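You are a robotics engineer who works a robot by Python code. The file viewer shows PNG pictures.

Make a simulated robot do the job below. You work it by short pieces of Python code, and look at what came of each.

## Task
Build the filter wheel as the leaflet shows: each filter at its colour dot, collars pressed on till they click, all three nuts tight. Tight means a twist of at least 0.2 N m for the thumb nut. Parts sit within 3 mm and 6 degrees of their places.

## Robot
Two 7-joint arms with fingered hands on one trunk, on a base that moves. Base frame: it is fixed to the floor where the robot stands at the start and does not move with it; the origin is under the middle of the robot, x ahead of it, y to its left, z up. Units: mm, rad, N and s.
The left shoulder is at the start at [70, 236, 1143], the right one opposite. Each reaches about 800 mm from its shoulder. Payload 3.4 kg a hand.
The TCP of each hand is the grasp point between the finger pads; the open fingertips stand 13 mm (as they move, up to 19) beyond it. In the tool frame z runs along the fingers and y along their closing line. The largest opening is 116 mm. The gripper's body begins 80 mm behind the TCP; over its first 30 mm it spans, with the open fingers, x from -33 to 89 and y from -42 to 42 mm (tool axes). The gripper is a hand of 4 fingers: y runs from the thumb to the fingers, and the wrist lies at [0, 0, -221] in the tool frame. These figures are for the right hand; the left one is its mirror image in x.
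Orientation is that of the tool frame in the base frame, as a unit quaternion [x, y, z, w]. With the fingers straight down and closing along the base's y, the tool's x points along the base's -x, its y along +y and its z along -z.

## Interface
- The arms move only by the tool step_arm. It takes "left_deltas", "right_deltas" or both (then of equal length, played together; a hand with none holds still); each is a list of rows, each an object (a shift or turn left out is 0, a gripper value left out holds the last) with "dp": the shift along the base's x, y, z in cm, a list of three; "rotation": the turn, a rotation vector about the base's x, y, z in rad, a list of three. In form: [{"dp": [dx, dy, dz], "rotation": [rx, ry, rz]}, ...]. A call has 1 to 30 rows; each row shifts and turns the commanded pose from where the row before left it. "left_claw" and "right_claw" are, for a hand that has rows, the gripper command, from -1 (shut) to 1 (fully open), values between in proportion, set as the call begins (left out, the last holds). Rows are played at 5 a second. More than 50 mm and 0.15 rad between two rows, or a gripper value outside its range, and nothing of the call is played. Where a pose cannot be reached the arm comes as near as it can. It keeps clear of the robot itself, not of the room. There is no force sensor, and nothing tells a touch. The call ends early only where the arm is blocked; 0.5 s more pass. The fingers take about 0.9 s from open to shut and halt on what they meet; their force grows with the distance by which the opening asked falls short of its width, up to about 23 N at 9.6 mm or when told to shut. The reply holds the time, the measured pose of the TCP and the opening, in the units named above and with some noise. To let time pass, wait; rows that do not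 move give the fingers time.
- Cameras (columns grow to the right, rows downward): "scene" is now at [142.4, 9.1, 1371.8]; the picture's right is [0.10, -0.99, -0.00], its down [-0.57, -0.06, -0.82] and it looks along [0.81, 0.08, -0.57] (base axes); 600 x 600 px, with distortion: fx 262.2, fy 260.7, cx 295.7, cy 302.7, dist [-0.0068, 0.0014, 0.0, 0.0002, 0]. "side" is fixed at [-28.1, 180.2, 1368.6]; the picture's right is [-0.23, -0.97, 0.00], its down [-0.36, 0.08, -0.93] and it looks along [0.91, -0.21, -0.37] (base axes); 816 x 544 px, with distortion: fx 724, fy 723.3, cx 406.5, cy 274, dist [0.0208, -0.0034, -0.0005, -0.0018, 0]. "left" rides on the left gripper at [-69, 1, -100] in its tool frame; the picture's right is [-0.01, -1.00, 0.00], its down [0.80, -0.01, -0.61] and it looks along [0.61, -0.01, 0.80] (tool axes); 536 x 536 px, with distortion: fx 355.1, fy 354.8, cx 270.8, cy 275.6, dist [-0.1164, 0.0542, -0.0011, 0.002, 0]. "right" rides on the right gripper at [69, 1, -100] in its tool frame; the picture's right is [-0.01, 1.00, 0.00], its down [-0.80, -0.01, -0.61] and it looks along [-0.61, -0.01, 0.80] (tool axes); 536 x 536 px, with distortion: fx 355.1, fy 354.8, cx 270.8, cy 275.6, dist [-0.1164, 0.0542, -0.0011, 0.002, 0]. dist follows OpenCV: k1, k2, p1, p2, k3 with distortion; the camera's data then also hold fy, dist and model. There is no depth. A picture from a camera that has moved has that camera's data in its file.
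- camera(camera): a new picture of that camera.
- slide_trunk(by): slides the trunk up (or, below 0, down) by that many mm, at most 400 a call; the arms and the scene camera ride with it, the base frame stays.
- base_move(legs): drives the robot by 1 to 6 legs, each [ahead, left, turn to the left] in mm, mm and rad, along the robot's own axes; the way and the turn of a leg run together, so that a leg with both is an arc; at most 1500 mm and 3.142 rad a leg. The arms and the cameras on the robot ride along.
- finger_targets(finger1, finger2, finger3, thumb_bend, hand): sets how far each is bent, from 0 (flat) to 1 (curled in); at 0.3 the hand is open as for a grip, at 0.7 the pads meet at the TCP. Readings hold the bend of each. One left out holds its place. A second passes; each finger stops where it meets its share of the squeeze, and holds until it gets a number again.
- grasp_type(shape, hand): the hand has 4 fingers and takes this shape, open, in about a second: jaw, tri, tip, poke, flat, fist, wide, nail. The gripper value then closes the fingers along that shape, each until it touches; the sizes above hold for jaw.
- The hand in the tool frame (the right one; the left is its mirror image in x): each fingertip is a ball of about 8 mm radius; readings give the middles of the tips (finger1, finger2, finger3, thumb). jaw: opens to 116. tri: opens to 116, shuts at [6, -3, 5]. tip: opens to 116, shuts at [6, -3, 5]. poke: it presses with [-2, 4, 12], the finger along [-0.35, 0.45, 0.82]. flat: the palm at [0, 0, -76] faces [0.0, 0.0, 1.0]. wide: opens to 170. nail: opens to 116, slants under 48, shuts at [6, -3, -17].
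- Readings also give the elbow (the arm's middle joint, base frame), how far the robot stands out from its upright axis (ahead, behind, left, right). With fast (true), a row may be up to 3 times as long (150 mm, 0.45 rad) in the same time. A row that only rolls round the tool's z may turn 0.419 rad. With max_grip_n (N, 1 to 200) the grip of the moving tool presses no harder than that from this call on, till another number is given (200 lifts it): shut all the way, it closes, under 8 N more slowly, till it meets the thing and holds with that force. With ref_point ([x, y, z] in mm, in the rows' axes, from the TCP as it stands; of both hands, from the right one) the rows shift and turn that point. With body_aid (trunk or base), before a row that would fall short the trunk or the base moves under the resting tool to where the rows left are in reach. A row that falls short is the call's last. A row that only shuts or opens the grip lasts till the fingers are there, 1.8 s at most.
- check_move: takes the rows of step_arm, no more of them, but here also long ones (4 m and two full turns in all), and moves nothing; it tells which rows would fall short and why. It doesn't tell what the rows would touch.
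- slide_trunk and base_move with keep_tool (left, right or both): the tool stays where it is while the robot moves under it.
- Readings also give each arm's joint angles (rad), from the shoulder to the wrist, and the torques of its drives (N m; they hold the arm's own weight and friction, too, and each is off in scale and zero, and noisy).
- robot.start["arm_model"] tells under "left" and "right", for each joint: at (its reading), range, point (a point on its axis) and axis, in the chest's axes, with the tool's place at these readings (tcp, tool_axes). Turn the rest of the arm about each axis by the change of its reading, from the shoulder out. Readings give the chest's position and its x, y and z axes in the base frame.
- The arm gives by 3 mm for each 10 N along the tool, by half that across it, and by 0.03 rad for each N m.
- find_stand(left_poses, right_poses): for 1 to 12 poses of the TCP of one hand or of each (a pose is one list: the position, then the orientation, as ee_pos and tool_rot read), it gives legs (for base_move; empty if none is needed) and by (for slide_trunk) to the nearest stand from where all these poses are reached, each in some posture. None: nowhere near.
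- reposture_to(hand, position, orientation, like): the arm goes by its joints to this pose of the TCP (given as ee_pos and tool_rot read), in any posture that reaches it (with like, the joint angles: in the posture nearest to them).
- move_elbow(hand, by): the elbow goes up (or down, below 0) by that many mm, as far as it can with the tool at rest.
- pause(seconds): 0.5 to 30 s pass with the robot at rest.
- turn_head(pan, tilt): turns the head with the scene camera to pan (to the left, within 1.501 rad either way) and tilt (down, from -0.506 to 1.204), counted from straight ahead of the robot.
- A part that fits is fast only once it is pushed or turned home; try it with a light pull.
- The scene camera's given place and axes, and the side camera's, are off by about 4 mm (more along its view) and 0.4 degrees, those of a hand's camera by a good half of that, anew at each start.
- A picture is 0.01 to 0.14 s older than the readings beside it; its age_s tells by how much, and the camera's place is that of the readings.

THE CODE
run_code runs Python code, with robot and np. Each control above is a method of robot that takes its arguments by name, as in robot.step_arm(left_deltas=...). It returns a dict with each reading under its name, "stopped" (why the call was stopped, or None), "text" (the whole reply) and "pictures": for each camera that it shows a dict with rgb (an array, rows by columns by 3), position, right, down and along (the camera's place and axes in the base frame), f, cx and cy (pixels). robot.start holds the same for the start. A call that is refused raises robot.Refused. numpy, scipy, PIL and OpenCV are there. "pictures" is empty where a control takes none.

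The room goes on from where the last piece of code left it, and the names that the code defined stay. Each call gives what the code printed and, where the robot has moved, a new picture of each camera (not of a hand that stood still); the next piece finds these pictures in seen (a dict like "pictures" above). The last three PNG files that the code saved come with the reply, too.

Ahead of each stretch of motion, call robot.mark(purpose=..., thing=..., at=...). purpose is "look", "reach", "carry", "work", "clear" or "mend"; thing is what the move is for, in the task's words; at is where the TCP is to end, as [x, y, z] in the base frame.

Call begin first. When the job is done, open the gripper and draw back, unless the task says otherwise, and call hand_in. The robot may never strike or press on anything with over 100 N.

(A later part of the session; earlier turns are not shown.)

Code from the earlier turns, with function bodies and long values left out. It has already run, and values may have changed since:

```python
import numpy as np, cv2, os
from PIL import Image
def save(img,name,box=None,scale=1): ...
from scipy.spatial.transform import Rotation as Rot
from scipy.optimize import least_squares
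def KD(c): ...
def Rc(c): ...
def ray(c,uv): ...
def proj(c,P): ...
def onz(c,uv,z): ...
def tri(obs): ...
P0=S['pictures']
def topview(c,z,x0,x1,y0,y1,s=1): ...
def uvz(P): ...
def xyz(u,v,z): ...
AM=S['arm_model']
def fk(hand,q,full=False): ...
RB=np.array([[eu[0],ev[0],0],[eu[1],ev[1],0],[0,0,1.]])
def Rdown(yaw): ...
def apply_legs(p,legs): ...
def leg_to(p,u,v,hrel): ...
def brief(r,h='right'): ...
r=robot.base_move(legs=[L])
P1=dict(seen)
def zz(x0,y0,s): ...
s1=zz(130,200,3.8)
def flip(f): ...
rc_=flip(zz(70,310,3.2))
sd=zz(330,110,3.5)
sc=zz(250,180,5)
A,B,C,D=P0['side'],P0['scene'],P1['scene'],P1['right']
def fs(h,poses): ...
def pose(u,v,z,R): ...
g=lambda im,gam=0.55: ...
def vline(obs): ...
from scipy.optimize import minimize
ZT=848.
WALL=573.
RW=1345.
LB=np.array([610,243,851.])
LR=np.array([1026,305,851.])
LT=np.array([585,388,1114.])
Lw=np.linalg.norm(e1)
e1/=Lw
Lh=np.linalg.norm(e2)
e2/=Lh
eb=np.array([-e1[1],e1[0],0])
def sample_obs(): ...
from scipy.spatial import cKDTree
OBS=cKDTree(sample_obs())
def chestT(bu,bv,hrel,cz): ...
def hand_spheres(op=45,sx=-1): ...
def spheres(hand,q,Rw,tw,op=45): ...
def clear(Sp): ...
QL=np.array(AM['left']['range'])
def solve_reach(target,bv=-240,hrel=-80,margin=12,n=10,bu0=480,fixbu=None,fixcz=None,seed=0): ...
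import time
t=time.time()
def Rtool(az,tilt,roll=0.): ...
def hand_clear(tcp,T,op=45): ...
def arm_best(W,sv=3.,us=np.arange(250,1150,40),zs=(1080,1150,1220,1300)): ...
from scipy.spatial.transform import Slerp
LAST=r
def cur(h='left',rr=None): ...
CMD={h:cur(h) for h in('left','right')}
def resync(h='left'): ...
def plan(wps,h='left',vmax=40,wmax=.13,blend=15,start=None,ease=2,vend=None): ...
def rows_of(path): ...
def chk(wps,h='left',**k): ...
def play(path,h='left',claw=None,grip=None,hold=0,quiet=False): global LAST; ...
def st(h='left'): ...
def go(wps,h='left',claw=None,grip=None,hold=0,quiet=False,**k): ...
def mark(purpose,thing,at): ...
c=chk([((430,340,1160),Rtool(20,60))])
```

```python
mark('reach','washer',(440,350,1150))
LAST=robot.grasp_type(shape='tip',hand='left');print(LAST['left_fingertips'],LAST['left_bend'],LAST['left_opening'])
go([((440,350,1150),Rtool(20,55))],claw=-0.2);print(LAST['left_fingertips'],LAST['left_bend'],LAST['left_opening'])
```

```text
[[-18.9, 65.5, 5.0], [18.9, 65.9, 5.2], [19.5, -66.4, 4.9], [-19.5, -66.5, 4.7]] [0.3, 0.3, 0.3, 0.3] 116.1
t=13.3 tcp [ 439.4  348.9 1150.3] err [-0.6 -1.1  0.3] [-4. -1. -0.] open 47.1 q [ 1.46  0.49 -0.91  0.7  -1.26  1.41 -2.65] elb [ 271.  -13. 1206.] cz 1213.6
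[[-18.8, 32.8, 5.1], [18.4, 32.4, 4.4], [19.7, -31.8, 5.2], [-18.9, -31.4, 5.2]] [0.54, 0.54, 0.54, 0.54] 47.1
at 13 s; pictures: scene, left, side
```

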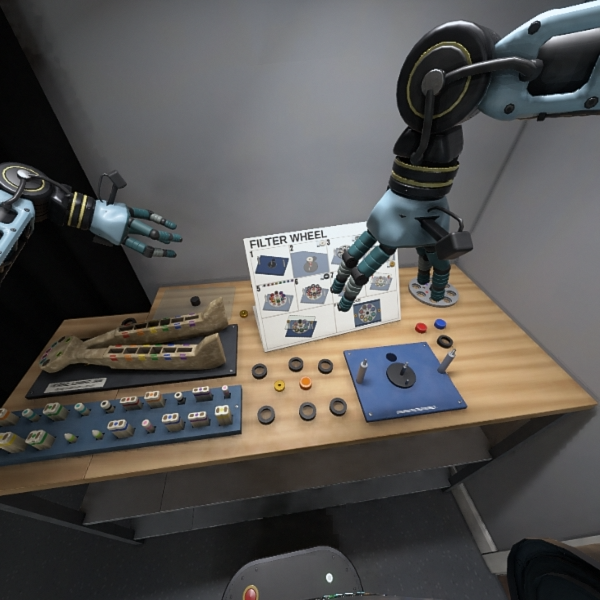

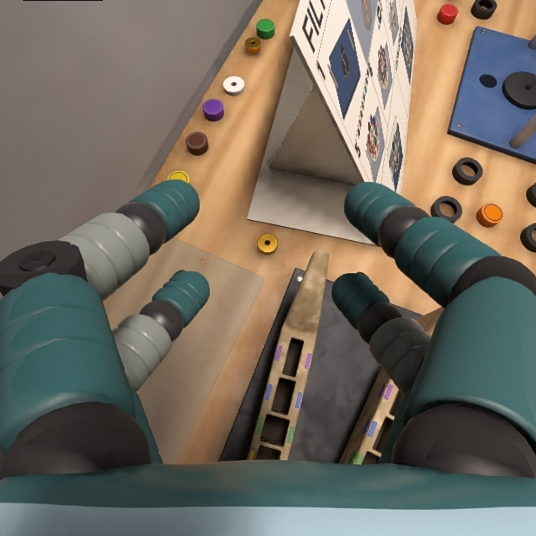

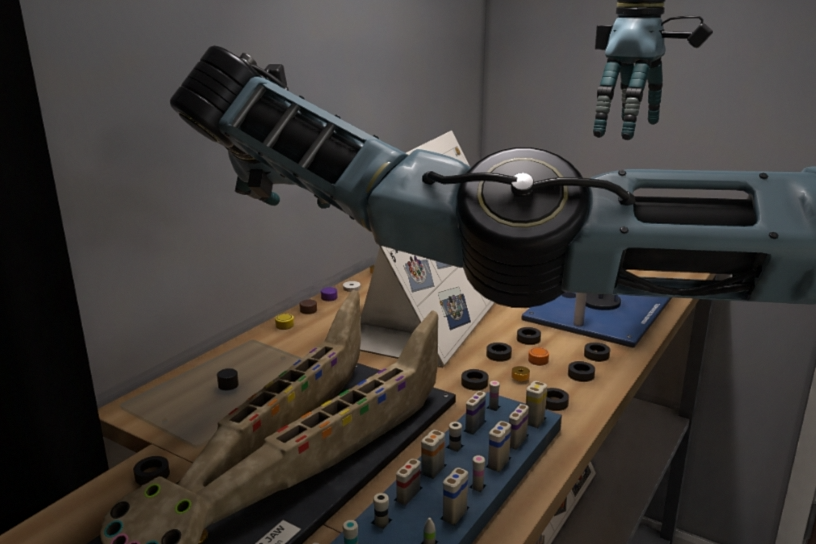

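```python
P2=dict(seen);F=P2['left']
save(F['rgb'],'a.png',(140,0,420,290),4.6)
for n,uv,z in [('green',(265.5,26),862),('brass2',(253,43),860),('washer',(233.5,83.5),854),('purple',(213,107),862),('brown',(197,141),862),('yellow',(178,180),862),('brass3',(267,242),860),('foot rl',(247,217),850),('gusset rear',(270,166),850),('red',(447,11),862),('orange',(490,212),862),('edge',(147,190),848),('edge',(257,0),848),('top',(280,0),848)]:
    print(n,uvz(onz(F,uv,z)))
print(tri([(F,(291,36)),(A,sd(60,252)),(C,s1(429,145))]))
print(uvz(tri([(F,(291,36)),(A,sd(60,252)),(C,s1(429,145))])[0]))
```

```text
green [921.28 533.75 862.  ]
brass2 [879.55 539.23 860.  ]
washer [794.09 537.6  854.  ]
purple [734.17 543.96 862.  ]
brown [670.94 540.19 862.  ]
yellow [604.75 537.53 862.  ]
brass3 [563.25 395.98 860.  ]
foot rl [591.15 434.23 850.  ]
gusset rear [675.25 433.68 850.  ]
red [1072.21  260.62  862.  ]
orange [708.46 134.79 862.  ]
edge [583.04 578.1  848.  ]
edge [996.41 578.37 848.  ]
top [1010.92  540.54  848.  ]
(array([ 951.86,   37.53, 1116.11]), [array([3.2, 6.2]), array([-1.1, -0.2]), array([ 0.7, -1.2])])
[ 586.45  388.09 1116.11]
at 13 s; pictures: a.png
```

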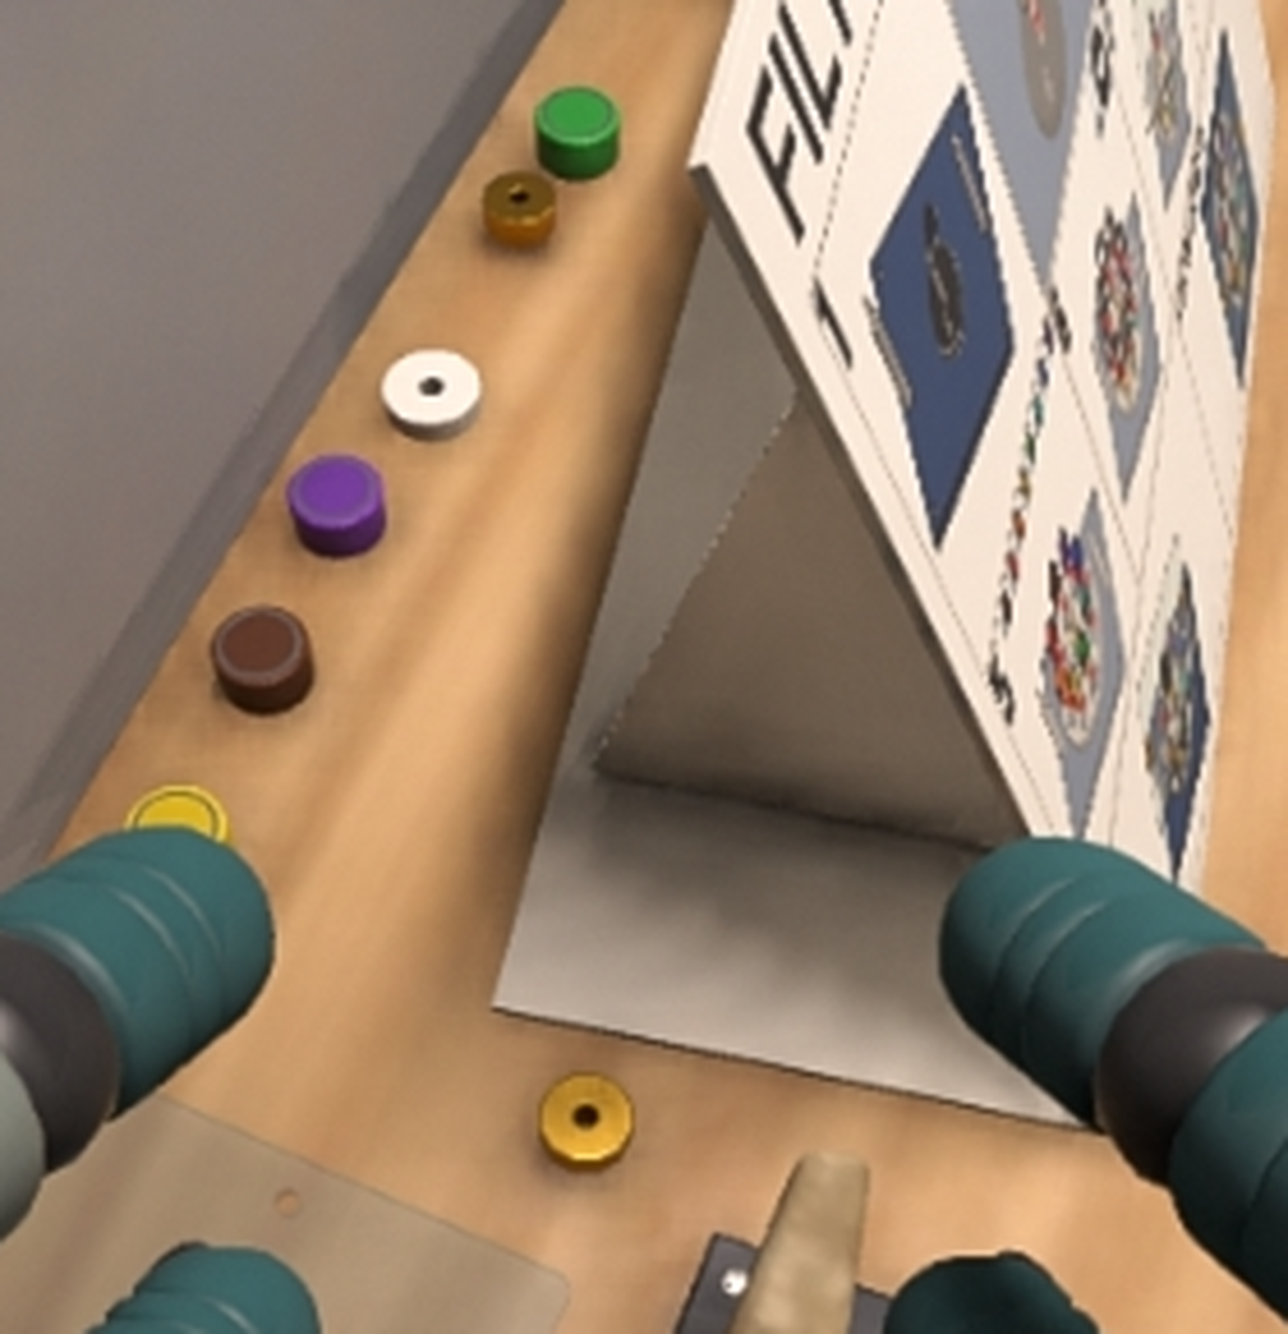

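```python
def base_pose():
    c=LAST['chest position'];ax=LAST['chest axes'][0];h=np.arctan2(ax[1],ax[0])
    return np.array(LAST['robot x, y, heading']),h
print(LAST['robot x, y, heading'],LAST['chest position'],LAST['chest axes'])
L=leg_to(LAST['robot x, y, heading'],410,-246,np.radians(-80));print(L)
mark('reach','washer',(440,350,1150))
LAST=robot.base_move(legs=[L],keep_tool='left');brief(LAST,'both');resync('right');st()
print(LAST['robot x, y, heading'],LAST['chest position'],LAST['chest axes'])
```

```text
[466.5, -489.9, 0.789] [468.2, -490.0, 1213.6] [[0.7004, 0.7137, -0.0028], [-0.7137, 0.7004, -0.0003], [0.0017, 0.0022, 1.0]]
[-76.03129374535376, 230.2077613472948, -1.4016105674500097]
stopped None | clock 21.6 | base uv [ 464.47 -308.41] hd -53.2 | chest z 1214.8 out [444.0, 263.0, 650.0, 445.0]
left tcp [ 437.8   350.08 1150.2 ] x [-0.54 -0.2  -0.82] z [ 0.77  0.29 -0.57] open 46.9 q [1.098, 2.323, -1.213, 1.902, -0.483, 0.794, -2.602] elbow [ 133.   12. 1300.]
right tcp [ 888.01 -218.29 1195.2 ] x [-0.8 -0.6  0. ] z [-0. -0. -1.] open 115.7 q [-0.258, 2.562, 0.646, 1.89, -0.621, 1.426, 2.288] elbow [ 809. -516. 1441.]
t=21.6 tcp [ 437.8  350.1 1150.2] err [-2.2  0.1  0.2] [ 0. -2.  8.] open 46.9 q [ 1.1   2.32 -1.21  1.9  -0.48  0.79 -2.6 ] elb [ 133.   12. 1300.] cz 1214.8
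[372.4, -367.7, -0.144] [373.8, -365.0, 1214.8] [[0.9893, -0.1457, -0.001], [0.1457, 0.9893, -0.0011], [0.0012, 0.0009, 1.0]]
at 22 s; pictures: scene, right, side
```

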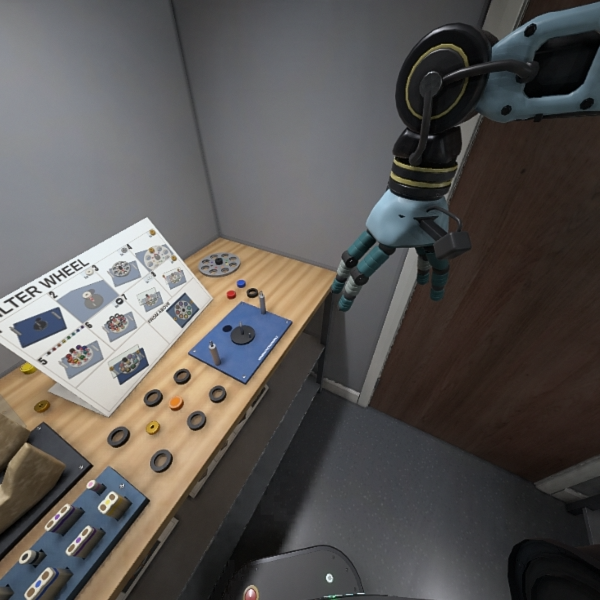

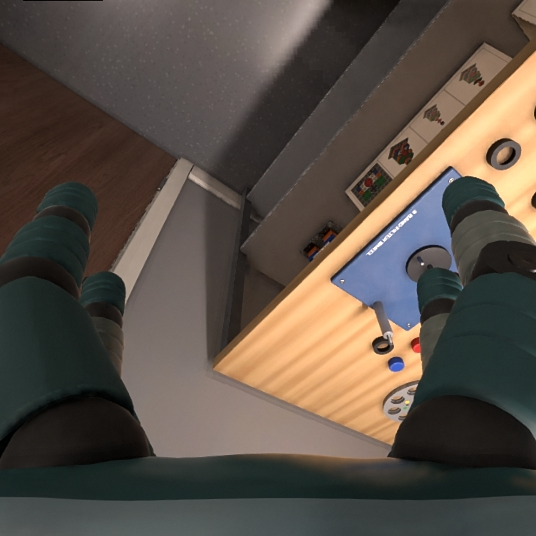

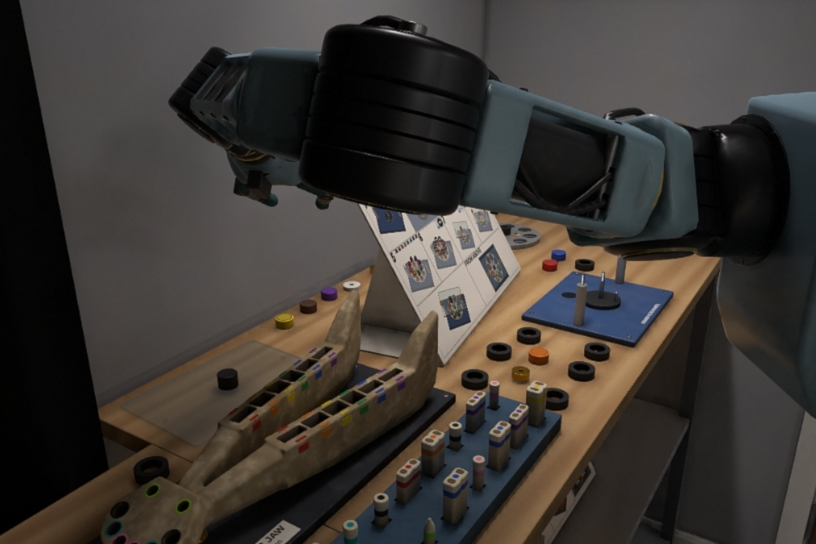

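```python
print(LAST['text'][:400]); print([k for k in LAST.keys()])
P3=dict(seen)
save(P3['scene']['rgb'],'a.png',(130,200,350,390),5.5)
save(g(P0['right']['rgb'],.7),'b.png',(130,90,500,400),3.5)
save(g(P3['right']['rgb'],.8),'c.png',(200,20,536,460),3)
```

```text
clock: 21.6
left_ee_pos: [820.0, 116.0, 1150.2]
left_tool_rot: [0.189, 0.866, -0.099, 0.452]
left_opening: 46.9
left_shape: tip
left_bend: [0.54, 0.54, 0.54, 0.54]
left_fingertips: [[-18.8, 32.8, 5.1], [18.4, 32.4, 4.4], [19.7, -31.8, 5.2], [-18.9, -31.4, 5.2]]
left_joint angles: [1.098, 2.323, -1.213, 1.902, -0.483, 0.794, -2.602]
left_joint torques: [-0.99, 4.51, 5.88, -2.64, 0.44, -0.28, 0.06]

['stopped', 'text', 'clock', 'left_ee_pos', 'left_tool_rot', 'left_opening', 'left_shape', 'left_bend', 'left_fingertips', 'left_joint angles', 'left_joint torques', 'left_elbow', 'right_ee_pos', 'right_tool_rot', 'right_opening', 'right_shape', 'right_bend', 'right_fingertips', 'right_joint angles', 'right_joint torques', 'right_elbow', 'trunk travel left (down, up)', 'robot x, y, heading', 'stands out', 'chest position', 'chest axes', 'head pan, tilt', 'cut short', 'pictures']
at 22 s; pictures: a.png, b.png, c.png
```

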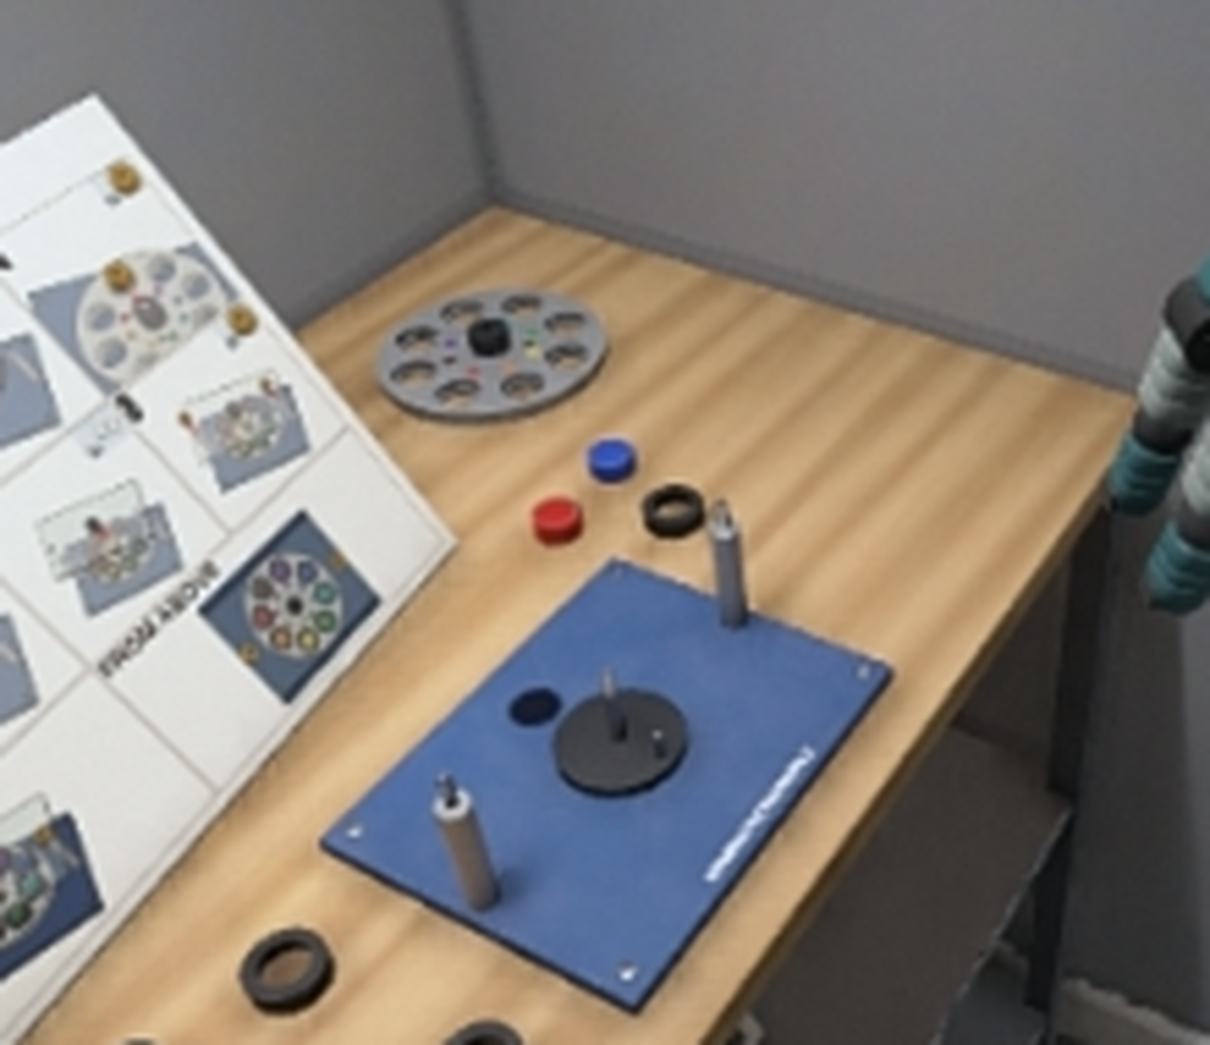

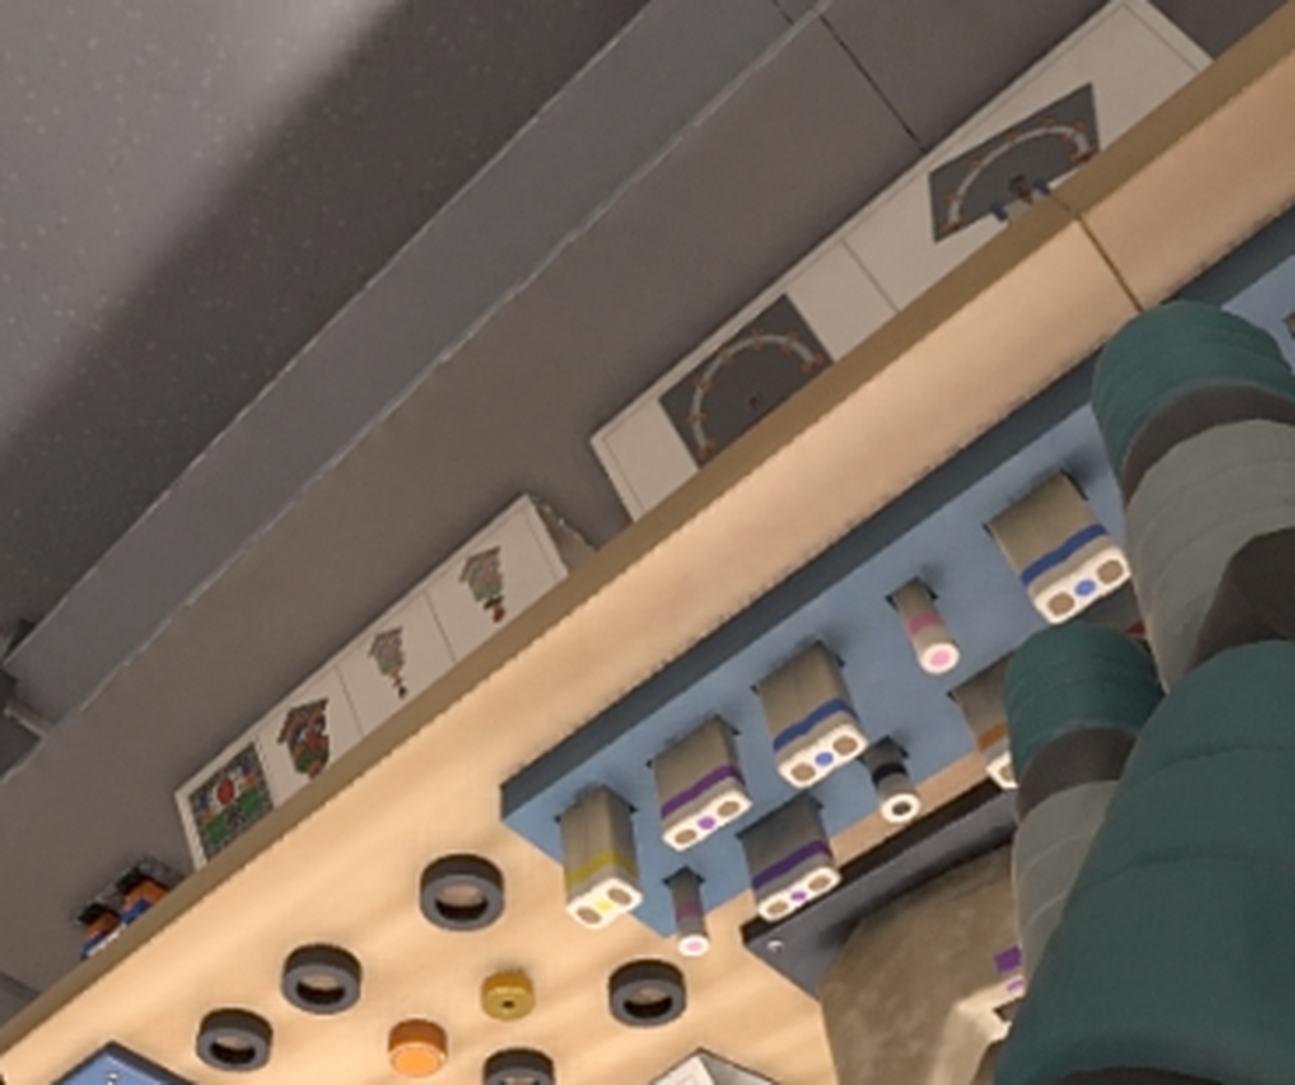

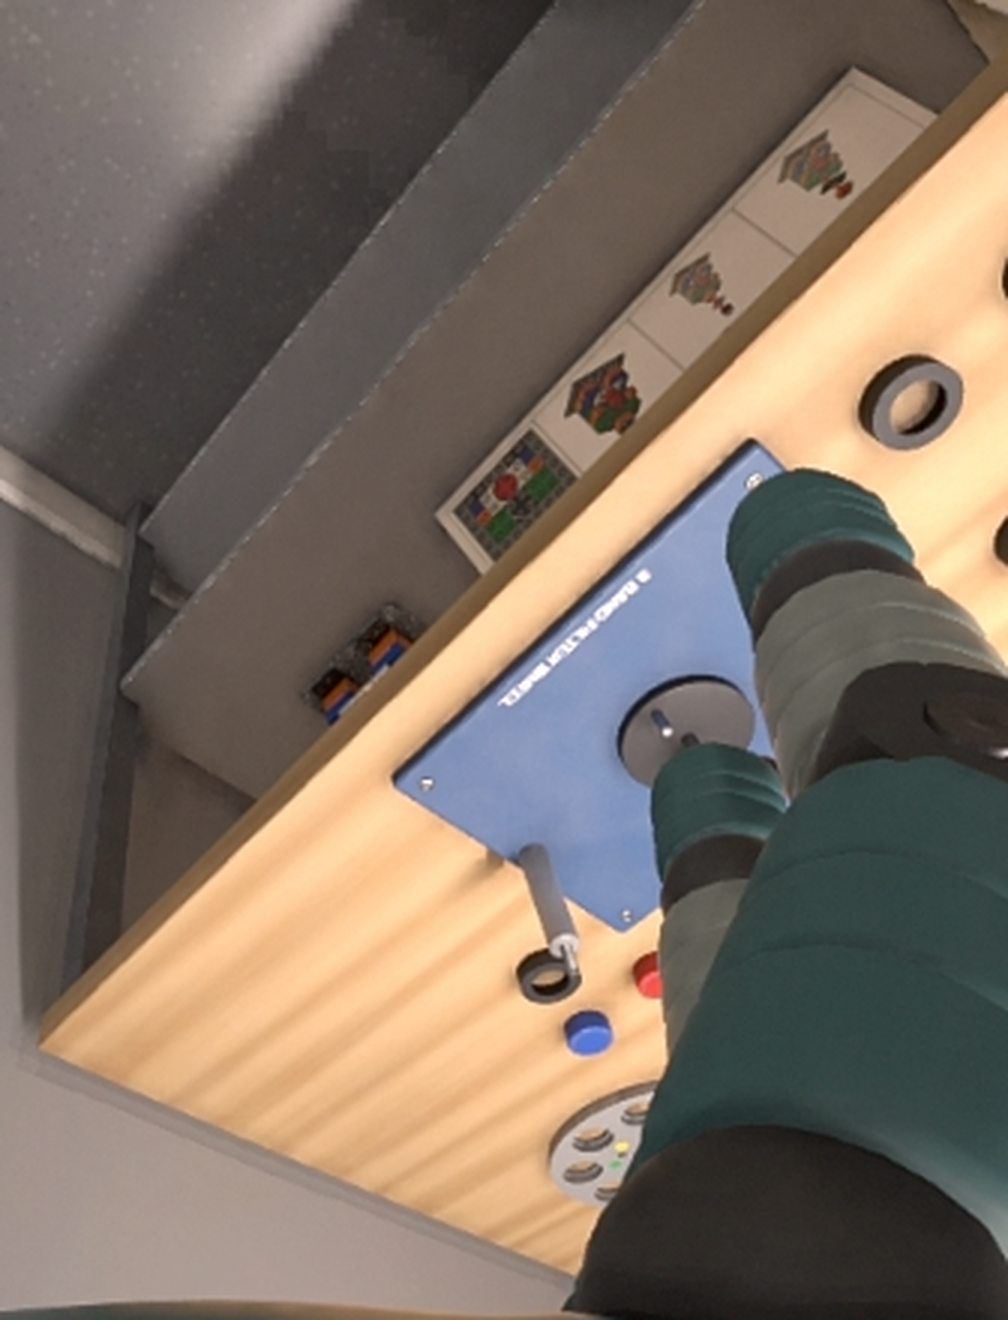

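```python
print(LAST['cut short'])
resync()
mark('reach','washer',(570,490,1130))
go([((490,450,1150),Rtool(18,58)),((570,490,1130),Rtool(15,60))],blend=40)
P4={'left':robot.camera(camera='left')['pictures']['left']}
L=leg_to(LAST['robot x, y, heading'],430,-246,np.radians(-80));print(L)
LAST=robot.base_move(legs=[L],keep_tool='left');brief(LAST,'both');resync('right');st();print(LAST.get('cut short'))
save(P4['left']['rgb'],'a.png',None,2)
```

```text
leg 1
t=24.4 tcp [ 568.2  489.  1129.7] err [-1.8 -1.  -0.3] [-4.  2.  8.] open 46.9 q [ 0.97  1.52 -0.84  1.17 -0.85  0.96 -2.54] elb [ 245.  168. 1208.] cz 1214.3
[-6.8837618544460675, 71.62172824732376, -0.4686105674500096]
stopped stopped in leg 1: the robot was blocked (the scanner: something stands in the base's way); the commanded pose is now the measured one | clock 31.1 | base uv [ 428.45 -253.32] hd -76.4 | chest z 1215.1 out [444.0, 263.0, 754.0, 445.0]
left tcp [ 567.24  489.74 1130.3 ] x [-0.49 -0.13 -0.86] z [ 0.83  0.22 -0.5 ] open 46.9 q [1.152, 2.33, -1.442, 1.56, -0.284, 0.784, -2.838] elbow [ 246.  169. 1287.]
right tcp [ 856.83 -339.26 1197.  ] x [-0.97 -0.23  0.  ] z [-0. -0. -1.] open 115.7 q [-0.257, 2.56, 0.646, 1.89, -0.621, 1.426, 2.286] elbow [ 668. -580. 1438.]
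t=31.1 tcp [ 567.2  489.7 1130.3] err [-2.8 -0.3  0.3] [-2.  3. -1.] open 46.9 q [ 1.15  2.33 -1.44  1.56 -0.28  0.78 -2.84] elb [ 246.  169. 1287.] cz 1215.1
None
at 31 s; pictures: scene, right, left, side, a.png
```

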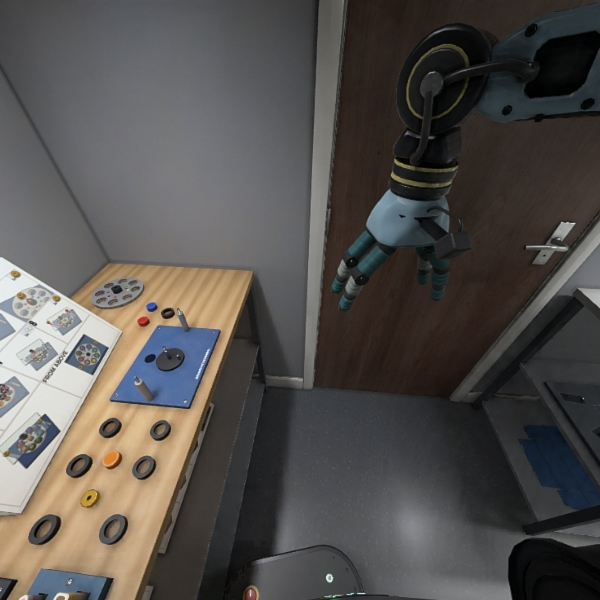

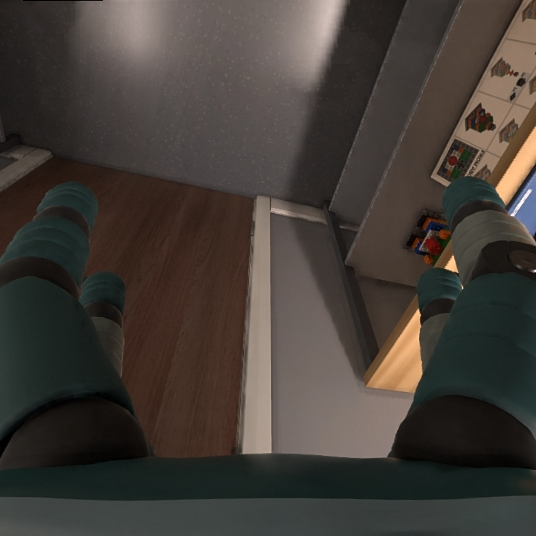

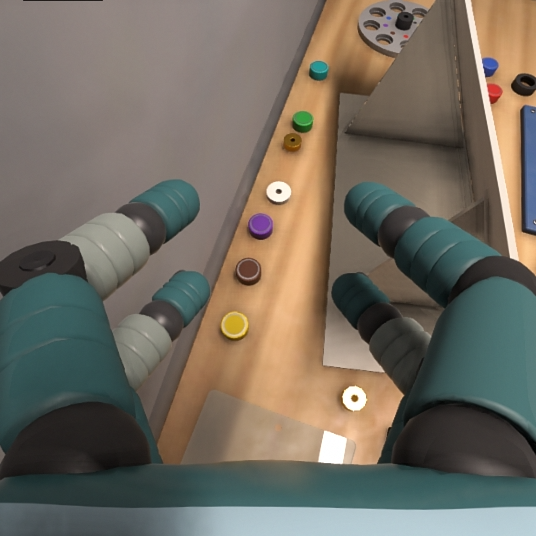

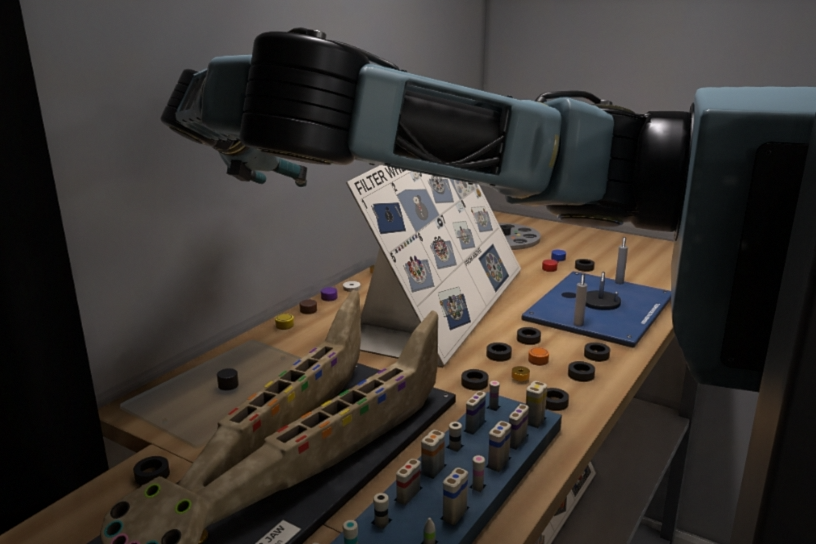

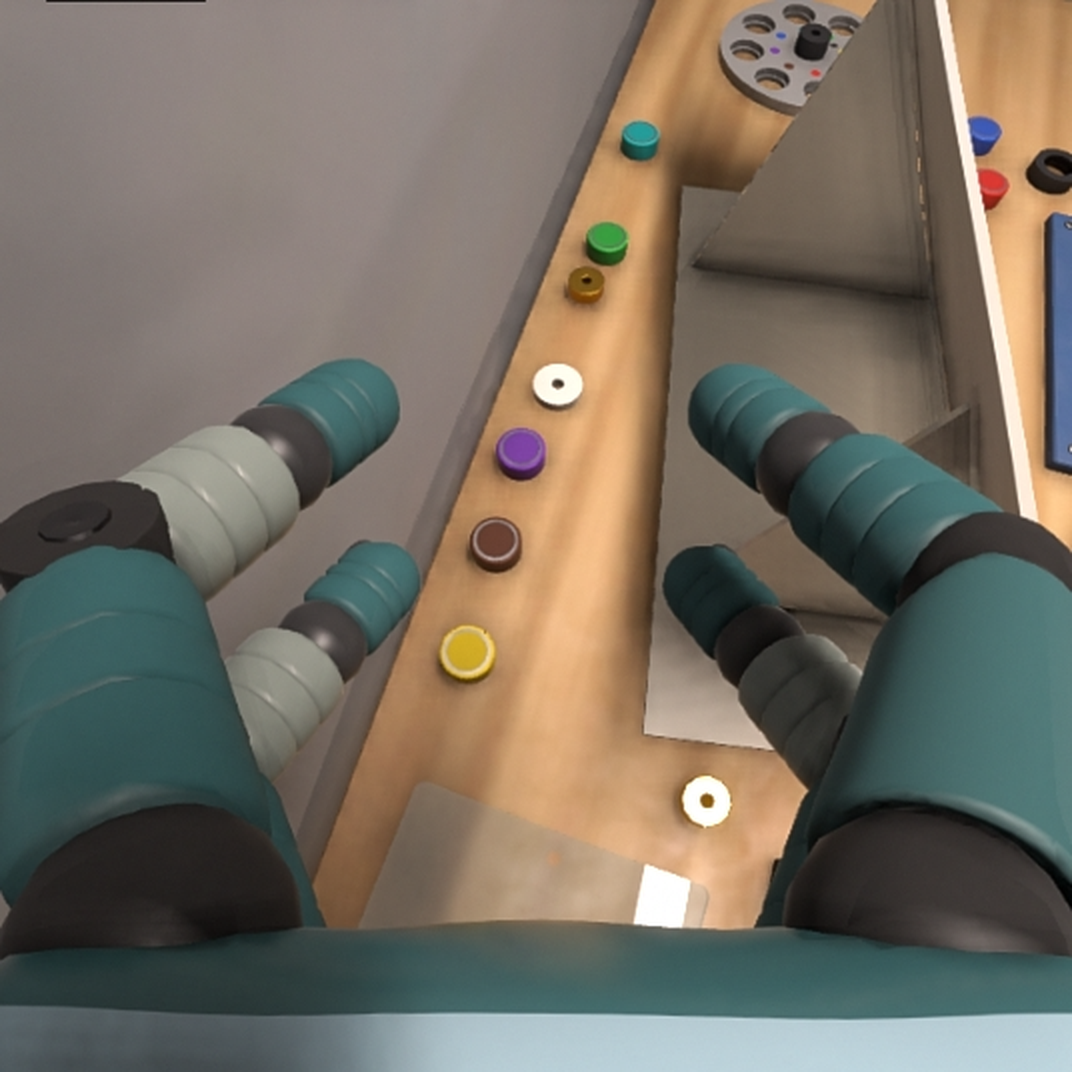

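```python
P5=dict(seen);resync();resync('right')
from scipy.ndimage import map_coordinates, gaussian_filter
CAL={k:np.zeros(6) for k in('left','right','scene','side')}
class Cam:
    def __init__(s,c,name):
        s.c=c;s.name=name;s.rgb=c['rgb'];s.K,s.D=KD(c);s.R0=RB.T@Rc(c);s.p0=uvz(c['position']);s._f=None
    def pose(s,cal=None):
        k=CAL[s.name] if cal is None else cal
        return s.R0@Rot.from_rotvec(k[3:]/1000).as_matrix(),s.p0+s.R0@k[:3]
    def proj(s,P,cal=None):
        R_,p=s.pose(cal);Q=(np.atleast_2d(P)-p)@R_;x=Q[:,0]/Q[:,2];y=Q[:,1]/Q[:,2];r2=x*x+y*y;D=s.D;K=s.K
        k=1+D[0]*r2+D[1]*r2*r2
        return np.stack([K[0,0]*(x*k+2*D[2]*x*y+D[3]*(r2+2*x*x))+K[0,2],K[1,1]*(y*k+D[2]*(r2+2*y*y)+2*D[3]*x*y)+K[1,2]],1)
    def ray(s,uv):
        p=cv2.undistortPointsIter(np.array([[uv]],float),s.K,s.D,None,None,(3,50,1e-9))[0,0]
        d=s.pose()[0]@np.array([p[0],p[1],1.]);return d/np.linalg.norm(d)
    def onz(s,uv,z):
        d=s.ray(uv);p=s.pose()[1];return p+d*(z-p[2])/d[2]
    def f(s):
        if s._f is None: s._f=gaussian_filter(s.rgb.astype(float),(.5,.5,0))
        return s._f
def tri2(obs):
    A_=np.zeros((3,3));b=np.zeros(3)
    for c,uv in obs:
        d=c.ray(uv);M=np.eye(3)-np.outer(d,d);A_+=M;b+=M@c.pose()[1]
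    P=np.linalg.solve(A_,b);return P,[np.round(c.proj(P)[0]-uv,1) for c,uv in obs]
def circ(c,r,ang,M=None):
    d=np.stack([np.cos(ang),np.sin(ang),0*ang],1)*r
    return np.array(c)+(d if M is None else d@M.T)
def arcs(cam,c,r,part,n=20,M=None):
    d=cam.pose()[1]-np.array(c)
    if M is not None: d=M.T@d
    a0=np.arctan2(d[1],d[0]);hd=np.hypot(d[0],d[1]);w=np.arccos(min(1,r/max(hd,1e-6)))
    if part=='all': return np.linspace(0,2*np.pi,2*n,endpoint=False)
    if part=='near': return a0+np.linspace(-w,w,n)*.9 if w>.3 else np.array([])
    return a0+np.linspace(w,2*np.pi-w,n+2)[1:-1]
def find_edges(cam,P,Pt,k=3.,thr=6.):
    uv=cam.proj(P);t=cam.proj(Pt)-uv;t/=np.linalg.norm(t,axis=1)[:,None];nn=np.stack([t[:,1],-t[:,0]],1)
    s=np.arange(-k-.5,k+.51,.25);X=uv[:,None]+s[None,:,None]*nn[:,None];f=cam.f()
    V=np.stack([map_coordinates(f[...,i],[X[...,1],X[...,0]],order=1,mode='nearest') for i in range(3)],-1)
    Gd=np.linalg.norm(V[:,4:]-V[:,:-4],axis=-1);s=s[2:-2]
    i=(Gd*np.exp(-.5*(s/(k*1.2))**2)).argmax(1);off=np.zeros(len(uv))
    for j,ii in enumerate(i):
        lo,hi=max(0,ii-4),min(len(s),ii+5);w=np.maximum(Gd[j,lo:hi]-.6*Gd[j,ii],0)+1e-9;off[j]=(w@s[lo:hi])/w.sum()
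    H,W=f.shape[:2]
    ok=(Gd.max(1)>thr)&(i>0)&(i<len(s)-1)&(uv[:,0]>3)&(uv[:,0]<W-4)&(uv[:,1]>3)&(uv[:,1]<H-4)
    return uv+off[:,None]*nn,nn,ok
def overlay(cam,curves,box=None,scale=4,name=None,gam=1.,dots=None):
    im=cam.rgb if gam==1 else g(cam.rgb,gam)
    if box is None: box=(0,0,im.shape[1],im.shape[0])
    box=tuple(int(round(b)) for b in box)
    I=np.array(Image.fromarray(im).crop(box).resize((int((box[2]-box[0])*scale),int((box[3]-box[1])*scale)),Image.BICUBIC))
    cols=[(255,0,0),(0,255,0),(0,200,255),(255,0,255),(255,255,0)]
    for j,P in enumerate(curves):
        if len(P)==0: continue
        for p in (cam.proj(P)-box[:2]+.5)*scale-.5:
            if np.all(np.abs(p)<1e4): cv2.circle(I,(int(round(p[0])),int(round(p[1]))),1,cols[j%5],-1)
    if name: Image.fromarray(I).save(name)
    return I
AN=np.linspace(0,2*np.pi,36,endpoint=False)
V={'A':Cam(P0['side'],'side'),'B':Cam(P0['scene'],'scene'),'C':Cam(P1['scene'],'scene'),'D':Cam(P1['right'],'right'),'E':Cam(P1['left'],'left'),'F':Cam(P2['left'],'left'),'G':Cam(P4['left'],'left'),'H':Cam(P5['left'],'left'),'R0':Cam(P0['right'],'right'),'L0':Cam(P0['left'],'left'),'S3':Cam(P3['scene'],'scene'),'R3':Cam(P3['right'],'right'),'S5':Cam(P5['scene'],'scene')}
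gg=zz(0,0,2);fa=zz(140,0,4.6);s3=zz(130,200,5.5);r0=zz(130,90,3.5);r3=zz(200,20,3)
PT={'teal':{'G':gg(641,134)},'green':{'G':gg(607,237),'F':fa(578,119)},'brass2':{'G':gg(587,281),'F':fa(519,197)},'washer':{'G':gg(558,383),'F':fa(432,386),'A':(351.3,284.3)},
'purple':{'G':gg(520,450),'F':fa(336,491),'A':(328.7,290.2)},'brown':{'G':gg(495,542),'F':fa(261,647)},'yellow':{'G':gg(467,653),'A':(284.5,317.5)},'brass3':{'G':gg(707,800),'F':fa(586,1115),'C':s1(431,428)},
'foot':{'G':gg(645,734),'F':fa(493,1007)},'leaf tl':{'F':fa(706,163),'A':sd(66,250),'C':s1(430,146)},
'orange':{'A':sd(730,848),'B':sc(689,657),'C':s1(667,692),'D':rc_(386,241),'R0':r0(417,1052),'F':(491.5,212.5),'E':(521,190.5),'S5':(111,458)},
'brass':{'A':sd(668,912),'B':sc(629,694),'C':s1(567,703),'D':rc_(225,235),'R0':r0(508,1003),'S5':(88.5,497)},
'red':{'A':sd(769,535),'B':sc(810,431),'C':s1(1107,480),'S3':s3(557,513),'F':(447.5,11)},
'blue':{'A':sd(800,500),'B':sc(843,408),'C':s1(1181,465),'S3':s3(611,453),'R3':r3(588,1037)},
'postL':{'A':sd(884,578),'B':sc(848,492),'C':s1(895,607),'D':rc_(738,205),'S3':s3(447,779)},
'postR':{'A':sd(1030,447),'B':sc(1000,406),'C':s1(1234,568),'D':rc_(1383,201),'S3':s3(722,504),'R3':r3(572,975)},
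'axle':{'A':sd(956,568),'B':sc(915,484),'C':s1(1051,619),'D':rc_(1038,237),'S3':s3(609,672)},
'scrFL':{'A':sd(1047,792),'C':s1(914,813),'D':rc_(725,524),'S3':s3(627,972),'R3':r3(754,481)},
'scrBL':{'A':sd(705,711),'C':s1(833,583),'D':rc_(714,83),'S3':s3(355,832),'F':(459.5,125)},
'scrFR':{'C':s1(1256,767),'D':rc_(1335,519),'S3':s3(863,671),'R3':r3(427,783)},
'scrBR':{'A':sd(865,573),'C':s1(1118,551),'S3':s3(619,572),'R3':r3(627,915)},
'toothY':{'A':sd(725,965),'C':s1(348,797),'E':(366,266),'R0':r0(604,905)},
'toothP':{'A':sd(576,957),'C':s1(359,713),'E':(373.5,213.5),'R0':r0(693,945)},
}
def BA(PT,V):
    names=[k for k in PT if len(PT[k])>1];cams=list(CAL)
    X0=np.concatenate([tri2([(V[v],uv) for v,uv in PT[k].items()])[0] for k in names])
    sig={'left':(2.4,4.2),'right':(2.4,4.2),'scene':(4.5,7),'side':(4.5,7)}
    def res(x):
        out=[]
        for i,c in enumerate(cams): out+=[x[6*i:6*i+3]/sig[c][0]*.4,x[6*i+3:6*i+6]/sig[c][1]*.4]
        for j,k in enumerate(names):
            for v,uv in PT[k].items():
                i=cams.index(V[v].name);out.append(V[v].proj(x[24+3*j:27+3*j],x[6*i:6*i+6])[0]-uv)
        return np.concatenate(out)
    s=least_squares(res,np.r_[np.concatenate([CAL[c] for c in cams]),X0],loss='soft_l1',f_scale=.7)
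    for i,c in enumerate(cams): CAL[c]=s.x[6*i:6*i+6];print(c,CAL[c])
    out={}
    for j,k in enumerate(names):
        P=s.x[24+3*j:27+3*j];out[k]=P;print(k,P.round(1),{v:tuple(np.round(V[v].proj(P)[0]-uv,1).tolist()) for v,uv in PT[k].items() if np.abs(V[v].proj(P)[0]-uv).max()>.6})
    return out
G=BA(PT,V)
```

```text
left [-0.57  0.03 -1.81 -2.44 -1.58 -3.9 ]
right [ 0.86 -0.46 -1.55 -2.13  1.42  3.19]
scene [ 1.38 -0.51  1.5   7.84  7.63  4.94]
side [ 0.53 -3.98 -4.82 -3.34 -2.93  1.3 ]
green [919.7 537.  862.1] {}
brass2 [870.8 539.8 866.2] {}
washer [788.7 538.1 857.1] {}
purple [730.  545.8 864.5] {}
brown [667.  542.  865.4] {}
yellow [600.2 537.5 864.4] {}
brass3 [559.7 396.1 864.7] {}
foot [585.5 433.6 854.7] {}
leaf tl [ 592.7  392.3 1115.8] {'A': (-0.6, 0.2)}
orange [706.  134.7 864. ] {'A': (0.2, 0.8), 'E': (0.8, 0.3)}
brass [643.  135.9 864.9] {}
red [1071.   262.8  862.8] {}
blue [1134.9  268.4  863.2] {}
postL [833.8 119.6 948.7] {}
postR [1043.7  115.8  950.1] {'R3': (-0.0, -1.0)}
axle [938.3 117.3 918.5] {}
scrFL [831.7  37.  863.7] {'D': (0.0, -0.6), 'R3': (0.1, 0.7)}
scrBL [834.8 201.1 862.8] {}
scrFR [1042.3   33.8  863.8] {'C': (-0.8, -0.3), 'R3': (-0.6, 0.8)}
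scrBR [1043.3  196.6  864.5] {}
toothY [523.8  65.5 921.3] {}
toothP [524.6 121.7 907.3] {}
at 31 s; pictures: none, as the robot has not moved
```

```python
ZT=850.
def toolcam(name='left'):
    c=V['H'].c;p,R_=np.array([567.24,489.74,1130.3]),None
def fit_cyl(cams,c,r,h,free=(0,1,3),parts=('tf','bn'),k=2.5,it=4,n=16,mask=None,verbose=True):
    """c = centre of the top face; params x,y,z,r,h"""
    x=np.r_[c,r,h].astype(float);free=list(free)
    def pts(x,part,ang):
        cc=x[:3]-(np.array([0,0,x[4]]) if part[0]=='b' else 0);return circ(cc,x[3],ang)
    for i in range(it):
        obs=[]
        for cam in cams:
            for part in parts:
                ang=arcs(cam,x[:3],x[3],{'f':'far','n':'near','a':'all'}[part[1]],n)
                if len(ang)==0: continue
                e,nn,ok=find_edges(cam,pts(x,part,ang),pts(x,part,ang+.01),k if i<2 else min(k,1.8))
                if mask is not None: ok&=mask(cam,e)
                obs.append((cam,part,ang[ok],e[ok],nn[ok]))
        def res(y):
            xx=x.copy();xx[free]=y
            return np.concatenate([((cam.proj(pts(xx,part,ang))-e)*nn).sum(1) for cam,part,ang,e,nn in obs if len(ang)])
        s=least_squares(res,x[free],loss='cauchy',f_scale=.4);x[free]=s.x
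    if verbose: print(' fit',x.round(2),'med',np.median(np.abs(s.fun)).round(2),'n',len(s.fun))
    return x
G['teal']=V['G'].onz(gg(641,134),864)
for n,cs,r_,h_ in [('washer','FGH',15,6),('purple','FGH',14,14),('brown','FGH',14,14),('green','FGH',14,14),('teal','GH',14,14),('orange','DFE',14,14)]:
    print(n,end='');x=fit_cyl([V[c] for c in cs],G[n],r_,h_,free=(0,1,2,3,4) if n!='teal' else (0,1,3));
for n,cs in [('brass3','FGH'),('brass2','FGH'),('brass',['D','R0','S5'])]:
    print(n,end='');x=fit_cyl([V[c] for c in cs],G[n],12,10,free=(0,1,2,3,4))
Hc=V['H'];p,R_=cur()
def onplane_tool(cam,uv,x,p,R_):
    d=R_.T@cam.ray(uv);o=R_.T@(cam.pose()[1]-p);return o+d*(x-o[0])/d[0]
for uv in [(176,203),(140,228),(40,280),(0,275),(70,450),(368,205),(403,232),(500,290),(470,445)]: print(uv,onplane_tool(Hc,uv,-19,p,R_))
for uv in [(189,290),(165,320),(355,290),(380,320)]: print(uv,onplane_tool(Hc,uv,19,p,R_))
for uv in [(655,0),(520,345),(420,600),(320,870)]: print('edge',V['G'].onz(gg(*uv),850))
for uv in [(683,186),(645,734),(694,265)]: print('foot',V['G'].onz(gg(*uv),854))
save(V['D'].rgb[::-1,::-1].copy(),'a.png',(90,320,270,470),7)
save(V['D'].rgb[::-1,::-1].copy(),'b.png',(280,320,520,440),6)
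save(V['G'].rgb,'c.png',(270,0,450,170),7)
```

```text
washer fit [788.74 538.31 857.56  15.97   0.62] med 0.2 n 96
purple fit [731.82 546.57 863.17  15.22  12.97] med 0.28 n 96
brown fit [668.5  542.83 864.84  14.92  14.31] med 0.25 n 95
green fit [920.26 537.58 863.22  14.71  14.4 ] med 0.25 n 96
teal fit [1037.12  538.58  864.     14.49   14.  ] med 0.41 n 64
orange fit [707.02 133.67 866.08  12.79  17.96] med 0.42 n 89
brass3 fit [560.19 396.41 862.8   12.04   1.07] med 0.26 n 96
brass2 fit [878.93 542.86 859.99  12.71  13.08] med 0.33 n 94
brass fit [643.38 135.67 867.25  11.81  12.58] med 0.22 n 94
(176, 203) [-19.    31.84   5.9 ]
(140, 228) [-19.    38.95 -10.78]
(40, 280) [-19.    56.57 -36.1 ]
(0, 275) [-19.    68.26 -34.31]
(70, 450) [-19.    30.21 -76.99]
(368, 205) [-19.   -31.8    5.87]
(403, 232) [-19.   -38.39 -11.56]
(500, 290) [-19.   -54.37 -38.11]
(470, 445) [-19.   -30.24 -75.55]
(189, 290) [19.   32.44  6.61]
(165, 320) [ 19.    38.05 -10.47]
(355, 290) [ 19.   -33.56   7.68]
(380, 320) [ 19.   -39.62  -9.34]
edge [1246.48  568.18  850.  ]
edge [816.9 572.3 850. ]
edge [625.44 576.05 850.  ]
edge [471.16 578.11 850.  ]
foot [998.91 494.53 854.  ]
foot [585.83 433.36 854.  ]
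foot [919.81 471.25 854.  ]
at 31 s; pictures: a.png, b.png, c.png
```

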